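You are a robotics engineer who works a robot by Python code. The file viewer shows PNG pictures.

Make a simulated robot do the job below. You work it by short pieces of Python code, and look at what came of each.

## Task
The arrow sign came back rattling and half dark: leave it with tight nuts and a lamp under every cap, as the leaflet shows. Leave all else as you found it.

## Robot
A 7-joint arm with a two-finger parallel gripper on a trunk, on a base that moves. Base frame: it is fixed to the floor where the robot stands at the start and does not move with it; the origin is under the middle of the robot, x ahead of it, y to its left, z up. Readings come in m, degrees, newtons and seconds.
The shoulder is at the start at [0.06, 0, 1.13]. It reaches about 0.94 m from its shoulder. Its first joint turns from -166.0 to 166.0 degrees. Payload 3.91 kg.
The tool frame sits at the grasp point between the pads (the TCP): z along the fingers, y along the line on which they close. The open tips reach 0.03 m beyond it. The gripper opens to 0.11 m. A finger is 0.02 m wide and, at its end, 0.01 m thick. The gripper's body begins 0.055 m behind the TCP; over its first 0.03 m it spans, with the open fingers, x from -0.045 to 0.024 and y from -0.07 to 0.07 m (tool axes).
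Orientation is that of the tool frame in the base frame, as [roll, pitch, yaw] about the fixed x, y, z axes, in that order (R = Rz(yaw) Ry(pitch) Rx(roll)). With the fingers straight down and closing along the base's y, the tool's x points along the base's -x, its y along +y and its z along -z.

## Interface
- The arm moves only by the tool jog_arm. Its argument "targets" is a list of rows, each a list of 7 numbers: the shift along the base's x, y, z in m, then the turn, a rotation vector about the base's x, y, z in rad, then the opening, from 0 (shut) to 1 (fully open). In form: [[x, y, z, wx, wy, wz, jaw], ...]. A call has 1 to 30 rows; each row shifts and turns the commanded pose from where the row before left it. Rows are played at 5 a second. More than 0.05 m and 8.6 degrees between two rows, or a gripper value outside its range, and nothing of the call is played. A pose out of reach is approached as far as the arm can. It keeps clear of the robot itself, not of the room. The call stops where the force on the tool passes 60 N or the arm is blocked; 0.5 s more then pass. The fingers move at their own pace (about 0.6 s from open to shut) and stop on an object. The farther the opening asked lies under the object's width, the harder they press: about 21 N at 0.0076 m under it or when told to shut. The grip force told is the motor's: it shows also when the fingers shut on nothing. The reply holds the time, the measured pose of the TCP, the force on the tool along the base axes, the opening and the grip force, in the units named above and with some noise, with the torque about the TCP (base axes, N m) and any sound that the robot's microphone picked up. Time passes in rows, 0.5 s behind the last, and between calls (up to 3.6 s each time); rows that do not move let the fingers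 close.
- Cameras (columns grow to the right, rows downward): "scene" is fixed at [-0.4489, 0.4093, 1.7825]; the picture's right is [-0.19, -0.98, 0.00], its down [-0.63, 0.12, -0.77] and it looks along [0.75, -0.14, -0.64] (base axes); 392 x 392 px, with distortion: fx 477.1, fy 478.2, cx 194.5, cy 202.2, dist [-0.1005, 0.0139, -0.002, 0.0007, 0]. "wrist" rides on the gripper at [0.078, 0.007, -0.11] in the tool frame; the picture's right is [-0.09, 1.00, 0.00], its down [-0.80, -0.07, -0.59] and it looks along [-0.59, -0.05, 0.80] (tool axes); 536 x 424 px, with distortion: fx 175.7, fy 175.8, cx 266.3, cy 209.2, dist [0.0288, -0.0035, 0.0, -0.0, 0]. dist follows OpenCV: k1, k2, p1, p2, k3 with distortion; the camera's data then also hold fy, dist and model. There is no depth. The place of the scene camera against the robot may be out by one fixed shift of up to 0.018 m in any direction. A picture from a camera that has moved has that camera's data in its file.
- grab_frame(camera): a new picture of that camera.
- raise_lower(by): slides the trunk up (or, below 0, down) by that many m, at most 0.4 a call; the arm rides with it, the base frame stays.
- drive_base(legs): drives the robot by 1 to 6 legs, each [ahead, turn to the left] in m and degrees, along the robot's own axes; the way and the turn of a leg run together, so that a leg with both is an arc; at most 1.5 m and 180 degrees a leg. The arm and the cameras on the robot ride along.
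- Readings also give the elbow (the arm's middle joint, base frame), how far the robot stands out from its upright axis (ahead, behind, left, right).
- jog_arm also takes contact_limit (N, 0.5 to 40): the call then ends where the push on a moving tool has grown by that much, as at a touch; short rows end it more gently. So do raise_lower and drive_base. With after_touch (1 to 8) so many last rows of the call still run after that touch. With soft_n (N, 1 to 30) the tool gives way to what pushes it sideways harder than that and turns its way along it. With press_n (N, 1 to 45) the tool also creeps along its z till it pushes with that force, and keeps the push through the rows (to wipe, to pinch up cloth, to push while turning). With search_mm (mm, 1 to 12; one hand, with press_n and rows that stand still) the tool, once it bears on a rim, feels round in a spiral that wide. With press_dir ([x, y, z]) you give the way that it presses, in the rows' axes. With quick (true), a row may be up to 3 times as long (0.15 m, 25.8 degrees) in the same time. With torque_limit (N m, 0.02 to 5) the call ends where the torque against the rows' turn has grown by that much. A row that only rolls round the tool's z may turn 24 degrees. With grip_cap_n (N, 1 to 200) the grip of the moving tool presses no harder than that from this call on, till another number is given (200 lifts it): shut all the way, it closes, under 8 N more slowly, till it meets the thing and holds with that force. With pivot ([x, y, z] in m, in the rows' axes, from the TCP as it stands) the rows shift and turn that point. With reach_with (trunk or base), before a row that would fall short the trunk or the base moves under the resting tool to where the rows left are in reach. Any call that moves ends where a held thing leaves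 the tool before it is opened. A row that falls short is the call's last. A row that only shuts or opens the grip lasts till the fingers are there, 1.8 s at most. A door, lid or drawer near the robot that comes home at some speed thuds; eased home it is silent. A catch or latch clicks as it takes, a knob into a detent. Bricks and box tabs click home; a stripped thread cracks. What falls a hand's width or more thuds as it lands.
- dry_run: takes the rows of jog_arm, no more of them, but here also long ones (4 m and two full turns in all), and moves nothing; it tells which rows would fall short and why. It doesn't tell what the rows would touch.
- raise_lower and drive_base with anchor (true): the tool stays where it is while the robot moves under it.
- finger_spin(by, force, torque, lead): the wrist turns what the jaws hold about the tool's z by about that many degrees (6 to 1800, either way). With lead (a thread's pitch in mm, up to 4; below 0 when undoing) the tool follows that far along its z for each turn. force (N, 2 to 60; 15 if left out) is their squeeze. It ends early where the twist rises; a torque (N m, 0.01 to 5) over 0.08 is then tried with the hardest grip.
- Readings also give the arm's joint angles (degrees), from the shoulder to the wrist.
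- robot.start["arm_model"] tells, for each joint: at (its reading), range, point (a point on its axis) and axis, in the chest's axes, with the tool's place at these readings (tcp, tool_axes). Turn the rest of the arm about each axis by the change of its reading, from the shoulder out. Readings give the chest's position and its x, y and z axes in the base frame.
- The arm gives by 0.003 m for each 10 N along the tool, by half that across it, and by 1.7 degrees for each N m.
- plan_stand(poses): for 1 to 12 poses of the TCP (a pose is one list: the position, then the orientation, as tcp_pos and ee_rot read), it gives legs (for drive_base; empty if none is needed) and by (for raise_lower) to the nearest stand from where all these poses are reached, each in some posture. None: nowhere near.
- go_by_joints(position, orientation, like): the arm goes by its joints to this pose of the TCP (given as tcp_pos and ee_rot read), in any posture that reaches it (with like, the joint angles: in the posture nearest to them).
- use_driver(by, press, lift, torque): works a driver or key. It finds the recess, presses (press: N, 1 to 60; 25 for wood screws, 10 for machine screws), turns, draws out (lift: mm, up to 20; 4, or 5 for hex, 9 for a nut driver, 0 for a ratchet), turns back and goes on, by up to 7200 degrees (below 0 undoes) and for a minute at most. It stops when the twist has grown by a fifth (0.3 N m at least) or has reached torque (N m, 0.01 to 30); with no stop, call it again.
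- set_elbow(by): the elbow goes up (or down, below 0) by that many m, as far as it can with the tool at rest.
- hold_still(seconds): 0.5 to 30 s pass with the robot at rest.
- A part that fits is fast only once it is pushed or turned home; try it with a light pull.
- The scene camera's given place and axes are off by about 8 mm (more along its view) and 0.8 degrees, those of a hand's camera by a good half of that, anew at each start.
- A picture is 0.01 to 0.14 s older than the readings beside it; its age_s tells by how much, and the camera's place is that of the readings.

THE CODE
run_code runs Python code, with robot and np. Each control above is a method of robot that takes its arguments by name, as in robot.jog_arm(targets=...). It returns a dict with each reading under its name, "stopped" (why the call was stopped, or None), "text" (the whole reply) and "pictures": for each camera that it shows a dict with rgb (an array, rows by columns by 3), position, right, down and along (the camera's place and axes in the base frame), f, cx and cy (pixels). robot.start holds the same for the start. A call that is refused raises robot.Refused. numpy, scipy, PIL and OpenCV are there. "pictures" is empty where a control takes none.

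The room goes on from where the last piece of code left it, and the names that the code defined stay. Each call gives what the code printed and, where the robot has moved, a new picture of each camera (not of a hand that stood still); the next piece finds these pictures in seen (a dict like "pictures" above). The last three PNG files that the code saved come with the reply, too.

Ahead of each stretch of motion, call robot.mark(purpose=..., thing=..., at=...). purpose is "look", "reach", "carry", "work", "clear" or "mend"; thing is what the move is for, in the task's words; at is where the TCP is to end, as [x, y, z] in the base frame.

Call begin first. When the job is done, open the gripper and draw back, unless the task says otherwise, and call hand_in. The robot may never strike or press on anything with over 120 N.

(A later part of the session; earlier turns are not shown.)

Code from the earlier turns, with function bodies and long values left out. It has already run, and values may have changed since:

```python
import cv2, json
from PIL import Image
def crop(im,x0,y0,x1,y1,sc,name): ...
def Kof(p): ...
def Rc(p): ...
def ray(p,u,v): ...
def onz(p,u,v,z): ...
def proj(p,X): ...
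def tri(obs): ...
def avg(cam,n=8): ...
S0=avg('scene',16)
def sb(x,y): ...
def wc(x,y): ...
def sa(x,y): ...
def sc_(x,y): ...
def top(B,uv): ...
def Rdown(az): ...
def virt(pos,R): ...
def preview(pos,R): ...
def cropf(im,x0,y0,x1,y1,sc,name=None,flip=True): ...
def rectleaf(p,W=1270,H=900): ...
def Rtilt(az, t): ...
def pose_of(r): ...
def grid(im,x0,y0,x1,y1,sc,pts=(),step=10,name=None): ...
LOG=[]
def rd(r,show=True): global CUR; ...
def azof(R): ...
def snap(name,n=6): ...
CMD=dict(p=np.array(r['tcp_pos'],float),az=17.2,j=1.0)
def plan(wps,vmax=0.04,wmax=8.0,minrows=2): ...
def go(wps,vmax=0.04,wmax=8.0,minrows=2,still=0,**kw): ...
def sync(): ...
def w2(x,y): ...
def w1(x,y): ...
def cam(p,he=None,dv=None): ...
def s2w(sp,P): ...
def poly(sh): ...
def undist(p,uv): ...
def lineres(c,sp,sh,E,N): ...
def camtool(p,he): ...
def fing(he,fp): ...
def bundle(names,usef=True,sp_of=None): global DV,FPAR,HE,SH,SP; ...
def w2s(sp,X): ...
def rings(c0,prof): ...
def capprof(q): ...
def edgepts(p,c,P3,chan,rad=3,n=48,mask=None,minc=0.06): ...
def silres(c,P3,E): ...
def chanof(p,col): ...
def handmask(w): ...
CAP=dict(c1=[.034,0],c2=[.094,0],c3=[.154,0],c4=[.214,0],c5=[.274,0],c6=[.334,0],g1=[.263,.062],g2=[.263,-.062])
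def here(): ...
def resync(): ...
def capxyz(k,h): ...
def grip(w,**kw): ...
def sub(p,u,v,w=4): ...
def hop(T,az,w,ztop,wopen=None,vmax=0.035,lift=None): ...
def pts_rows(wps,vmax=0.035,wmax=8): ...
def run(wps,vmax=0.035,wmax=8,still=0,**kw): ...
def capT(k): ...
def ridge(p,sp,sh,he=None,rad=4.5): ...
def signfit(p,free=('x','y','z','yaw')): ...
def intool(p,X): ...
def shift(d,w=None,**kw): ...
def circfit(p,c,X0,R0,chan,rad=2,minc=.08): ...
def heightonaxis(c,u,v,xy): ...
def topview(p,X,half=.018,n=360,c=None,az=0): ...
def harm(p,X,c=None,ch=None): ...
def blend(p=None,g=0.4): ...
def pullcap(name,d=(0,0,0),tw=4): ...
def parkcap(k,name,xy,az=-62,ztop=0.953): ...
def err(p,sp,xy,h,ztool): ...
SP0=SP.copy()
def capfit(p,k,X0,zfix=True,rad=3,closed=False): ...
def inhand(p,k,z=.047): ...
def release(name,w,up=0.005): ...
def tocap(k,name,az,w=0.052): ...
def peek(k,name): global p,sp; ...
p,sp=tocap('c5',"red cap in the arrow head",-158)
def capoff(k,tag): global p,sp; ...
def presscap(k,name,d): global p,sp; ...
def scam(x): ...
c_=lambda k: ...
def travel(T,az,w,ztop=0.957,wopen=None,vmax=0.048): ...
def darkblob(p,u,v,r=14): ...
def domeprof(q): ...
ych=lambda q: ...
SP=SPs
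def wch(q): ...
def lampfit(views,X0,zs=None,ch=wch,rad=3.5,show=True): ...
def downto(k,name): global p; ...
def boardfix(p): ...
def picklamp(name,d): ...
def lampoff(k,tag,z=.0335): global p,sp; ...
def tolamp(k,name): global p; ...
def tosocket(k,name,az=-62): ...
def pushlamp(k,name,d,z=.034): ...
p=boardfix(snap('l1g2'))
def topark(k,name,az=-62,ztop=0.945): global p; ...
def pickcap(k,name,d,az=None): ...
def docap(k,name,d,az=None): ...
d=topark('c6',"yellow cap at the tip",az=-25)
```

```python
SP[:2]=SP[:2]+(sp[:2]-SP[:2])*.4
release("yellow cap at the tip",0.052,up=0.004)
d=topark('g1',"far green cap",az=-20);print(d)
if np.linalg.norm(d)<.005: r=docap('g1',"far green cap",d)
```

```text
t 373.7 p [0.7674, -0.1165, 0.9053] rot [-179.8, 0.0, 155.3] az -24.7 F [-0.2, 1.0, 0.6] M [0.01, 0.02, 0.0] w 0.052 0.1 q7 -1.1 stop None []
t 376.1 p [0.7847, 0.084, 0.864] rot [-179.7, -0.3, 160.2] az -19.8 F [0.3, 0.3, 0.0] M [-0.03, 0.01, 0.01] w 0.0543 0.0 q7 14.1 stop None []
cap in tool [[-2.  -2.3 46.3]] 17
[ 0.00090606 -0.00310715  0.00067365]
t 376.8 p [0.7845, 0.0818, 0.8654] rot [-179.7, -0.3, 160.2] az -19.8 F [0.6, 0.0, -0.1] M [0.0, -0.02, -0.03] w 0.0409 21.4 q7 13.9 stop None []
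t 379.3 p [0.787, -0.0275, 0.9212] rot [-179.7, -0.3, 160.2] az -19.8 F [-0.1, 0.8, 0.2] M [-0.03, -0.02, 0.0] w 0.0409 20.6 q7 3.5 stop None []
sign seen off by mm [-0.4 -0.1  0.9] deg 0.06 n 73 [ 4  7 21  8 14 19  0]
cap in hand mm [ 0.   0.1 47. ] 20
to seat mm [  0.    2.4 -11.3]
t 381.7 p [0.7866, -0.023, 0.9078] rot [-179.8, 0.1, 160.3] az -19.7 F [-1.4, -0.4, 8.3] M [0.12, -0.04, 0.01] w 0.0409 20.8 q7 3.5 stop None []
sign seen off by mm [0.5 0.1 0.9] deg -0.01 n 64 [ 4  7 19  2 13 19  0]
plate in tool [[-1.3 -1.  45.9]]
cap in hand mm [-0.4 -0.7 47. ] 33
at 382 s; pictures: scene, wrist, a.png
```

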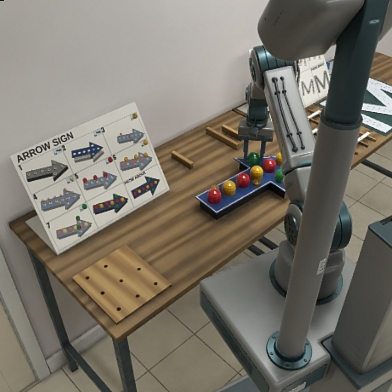

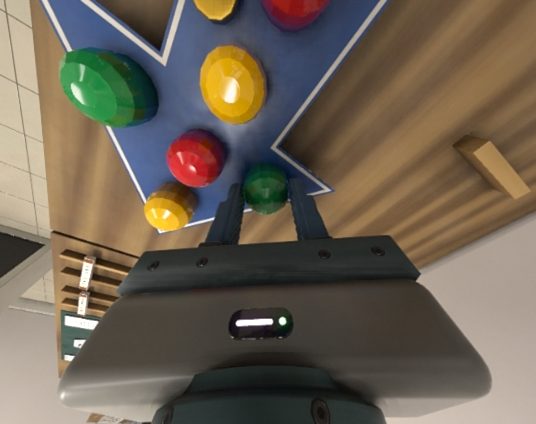

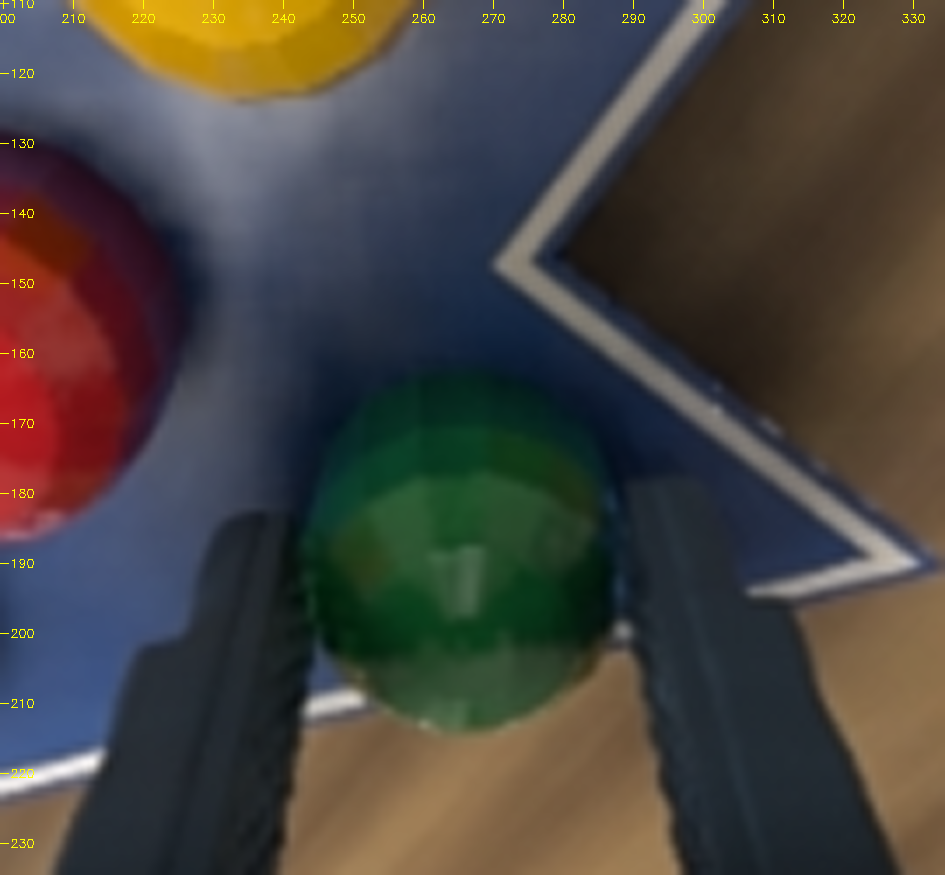

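```python
d=p['R']@np.array([-.0005,-.0003,0]);j=CMD['j']
robot.mark(purpose="work",thing="far green cap",at=(p['t']+d+[0,0,-.002]).tolist())
rows=[[float(d[0]),float(d[1]),-.001,0,0,0,j]]+[[0,0,-.0012,0,0,0,j]]*3
r=rd(robot.jog_arm(targets=rows,contact_limit=11))
CMD['p']=CMD['p']+np.sum([q[:3] for q in rows],0)
p=snap('g1press2');sp=signfit(p);print('plate in tool',intool(p,s2w(sp,CAP['g1'])));inhand(p,'g1')
grid(p['rgb'],200,110,335,235,7,name='a.png')
```

```text
t 382.9 p [0.7862, -0.0245, 0.905] rot [-179.8, -0.1, 160.3] az -19.7 F [-3.7, 0.3, 13.2] M [0.02, 0.06, 0.04] w 0.0411 21.0 q7 3.4 stop None ['heard: snap']
sign seen off by mm [ 0.6  0.  -0.1] deg 0.09 n 63 [ 4  6 18  3 13 19  0]
plate in tool [[-0.5 -0.3 43.4]]
cap in hand mm [-0.9 -0.7 47. ] 31
at 383 s; pictures: scene, wrist, a.png
```

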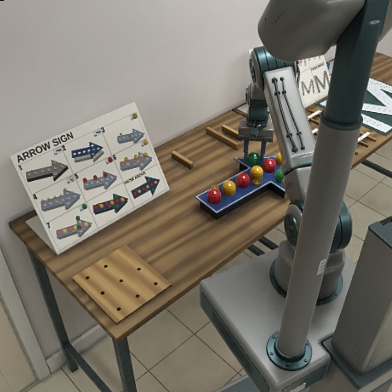

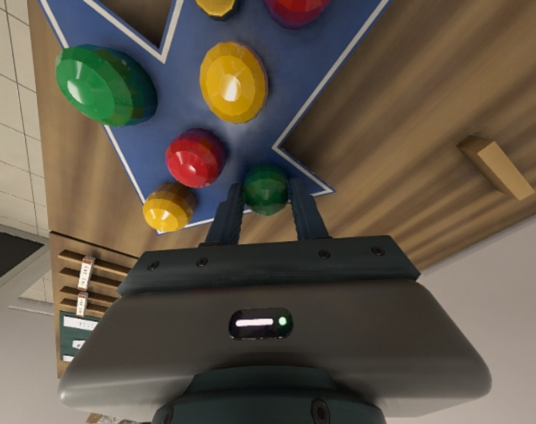

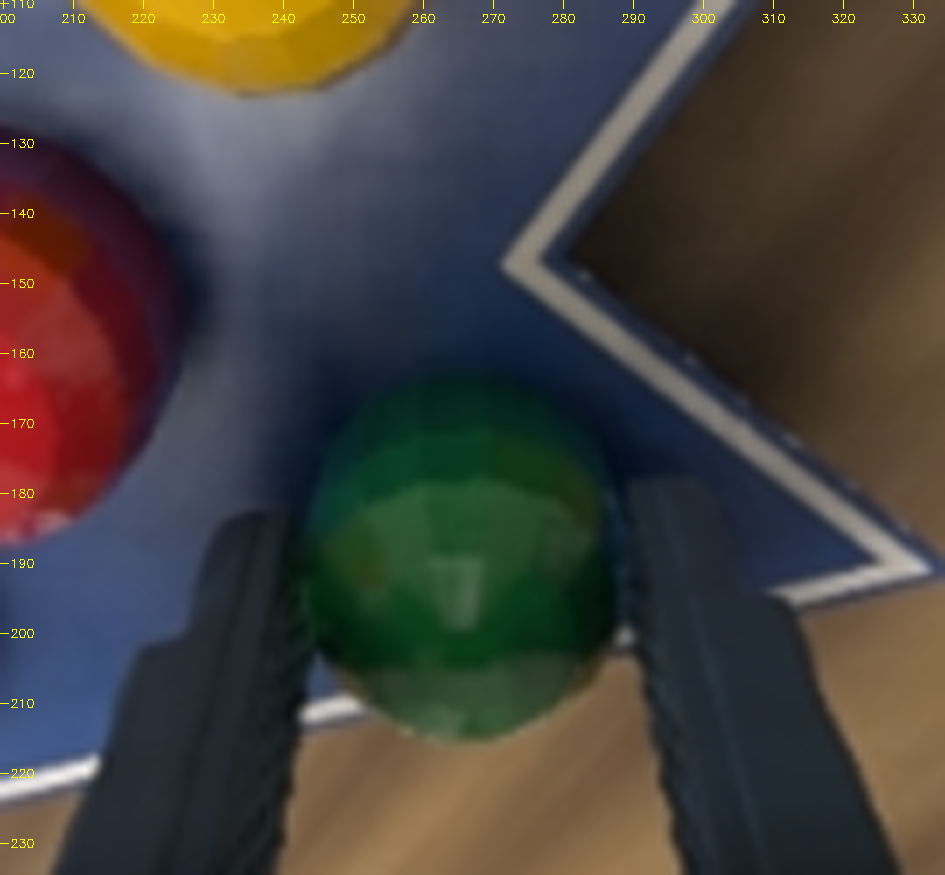

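```python
release("far green cap",0.052,up=0.004)
p0=CMD['p'].copy()
robot.mark(purpose="clear",thing="arrow sign",at=[0.69,0.0,1.04])
run([(p0+[0,0,.045],None,None),([0.76,-0.018,0.99],None,0.08),([0.69,0.0,1.04],None,0.11)],vmax=.04)
p=snap('end',12);sp=signfit(p);print('sign vs start mm',((sp-SP0)[:3]*1e3).round(1),np.degrees(sp[3]-SP0[3]).round(2))
for k in CAP:
    x,E=capfit(p,k,s2w(sp,CAP[k])[0]);print(k,((w2s(sp,x)[0,:2]-CAP[k])*1e3).round(1),len(E))
print([(l['clock'],[t for t in l['text'].split('\n') if t.startswith('heard')][0]) for l in LOG if 'heard' in l['text']])
cropf(p['rgb'],110,10,430,250,4,'a.png')
S=avg('scene',8);Image.fromarray(np.hstack([cv2.resize(q['rgb'][90:345,0:310],None,fx=2.4,fy=2.4,interpolation=cv2.INTER_CUBIC) for q in(S0,S)])).save('b.png')
```

```text
t 383.5 p [0.7868, -0.0249, 0.9021] rot [-179.8, -0.2, 160.3] az -19.7 F [0.2, -0.4, 0.2] M [0.06, -0.05, 0.01] w 0.0518 0.1 q7 3.4 stop None []
t 385.4 p [0.6909, 0.0003, 1.038] rot [-179.9, 0.1, 160.4] az -19.6 F [-0.2, 0.0, 0.8] M [0.01, -0.02, 0.03] w 0.11 0.0 q7 6.5 stop None []
sign seen off by mm [0.2 0.1 1. ] deg -0.05 n 158 [36 14 24 24 14 42  4]
sign vs start mm [0.  3.9 1. ] 0.33
c1 [ 0.6 -0. ] 38
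c2 [0.  0.5] 47
c3 [0.5 0.7] 45
c4 [-0.1 -0. ] 34
c5 [-0.1 -0.2] 44
c6 [ 0.  -0.3] 48
g1 [-0.8 -0.2] 47
g2 [-0.9  0.5] 40
[(9.5, 'heard: pop'), (20.0, 'heard: pop'), (118.3, 'heard: pop'), (127.3, 'heard: pop'), (210.8, 'heard: pop'), (238.0, 'heard: pop'), (242.2, 'heard: snap'), (246.6, 'heard: pop'), (255.3, 'heard: pop'), (264.5, 'heard: pop'), (268.8, 'heard: snap'), (283.4, 'heard: snap'), (295.2, 'heard: snap'), (299.3, 'heard: snap'), (312.5, 'heard: snap'), (328.7, 'heard: snap'), (337.9, 'heard: snap'), (347.0, 'heard: snap'), (355.5, 'heard: snap'), (364.4, 'heard: snap'), (373.3, 'heard: snap'), (382.9, 'heard: snap')]
at 385 s; pictures: scene, wrist, a.png, b.png
```

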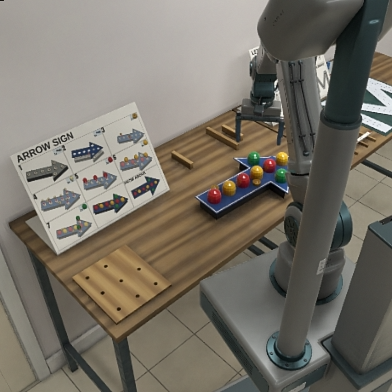

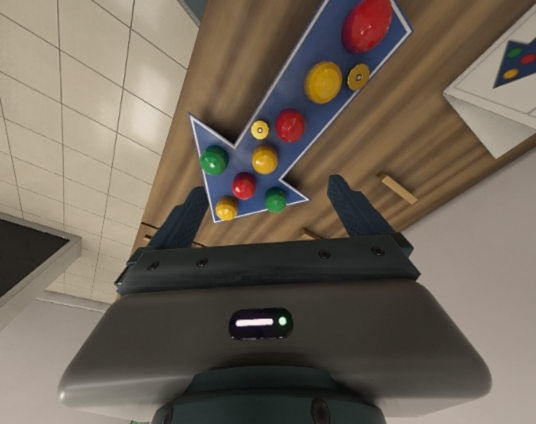

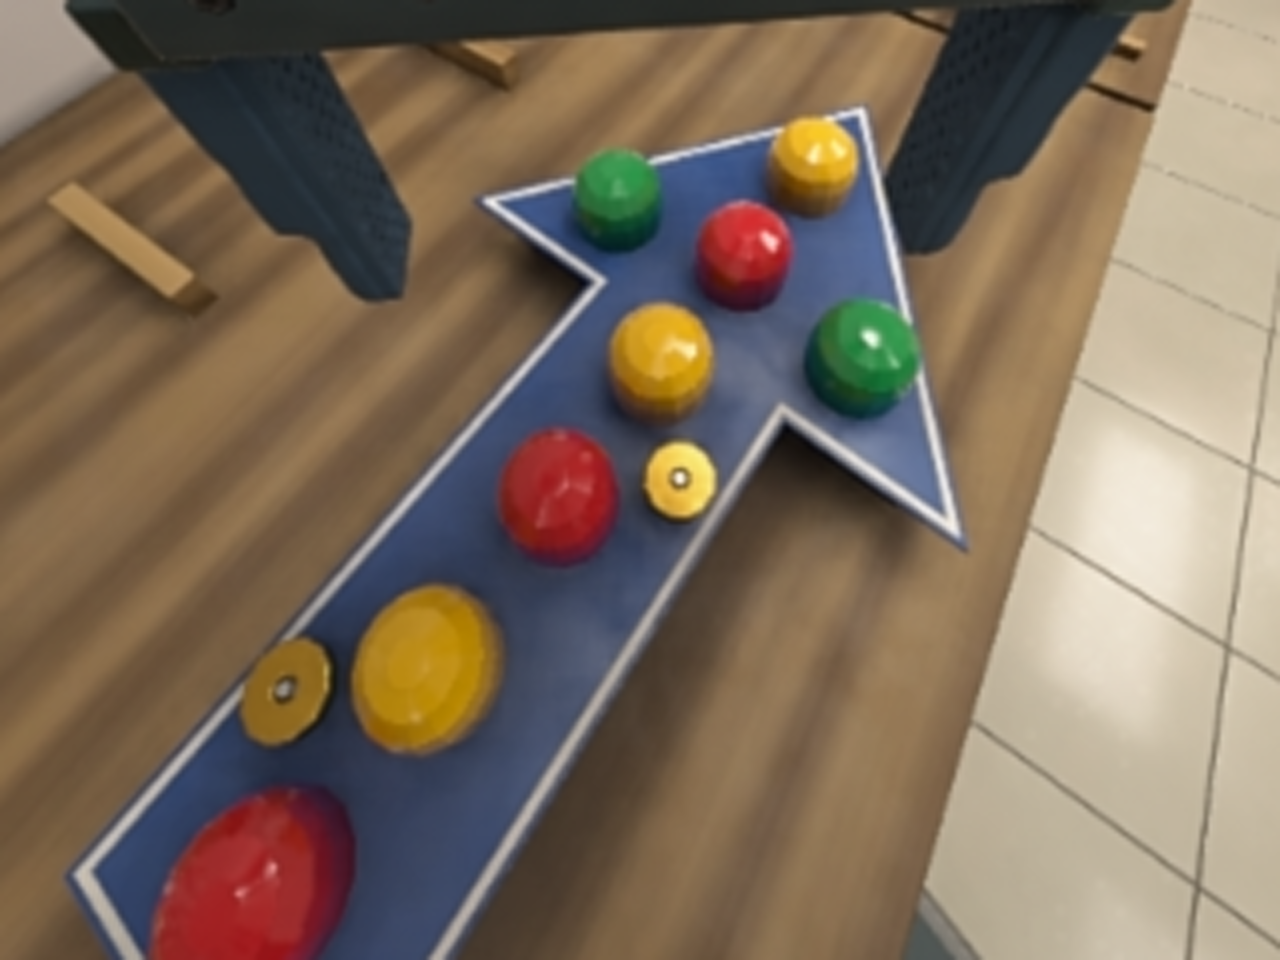

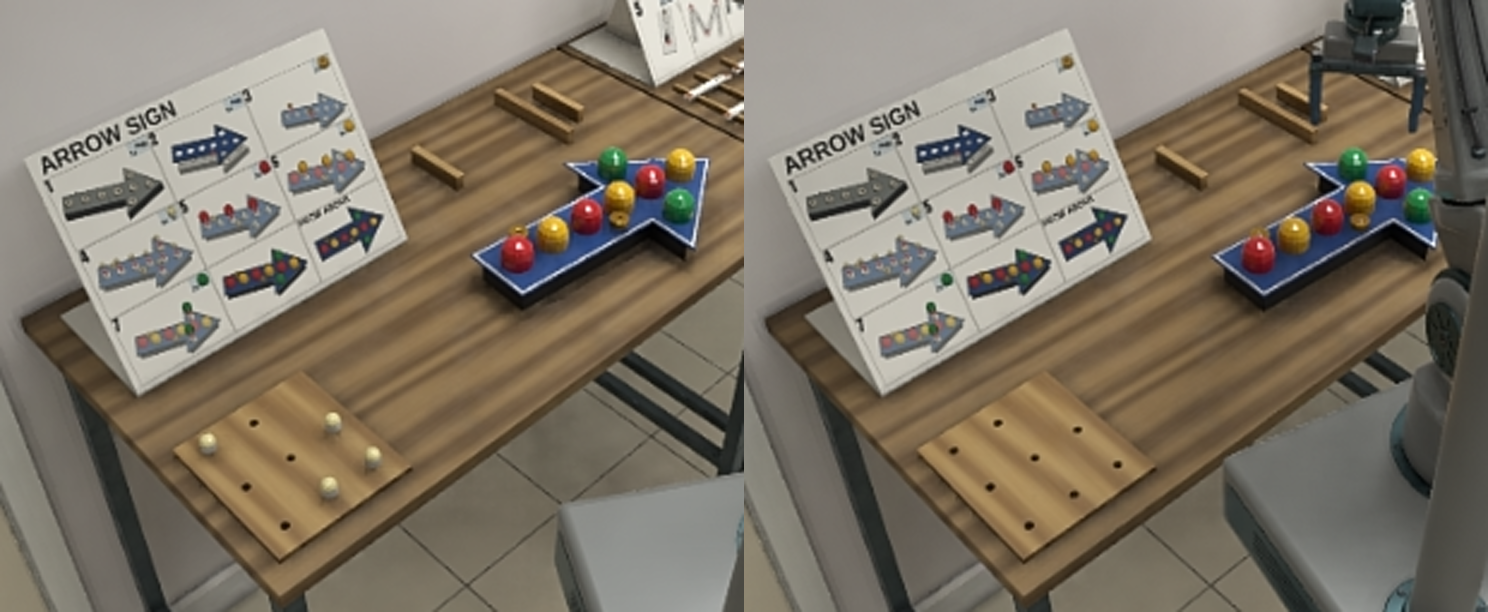

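Request:
hand_in()

```text
Handed in.
```

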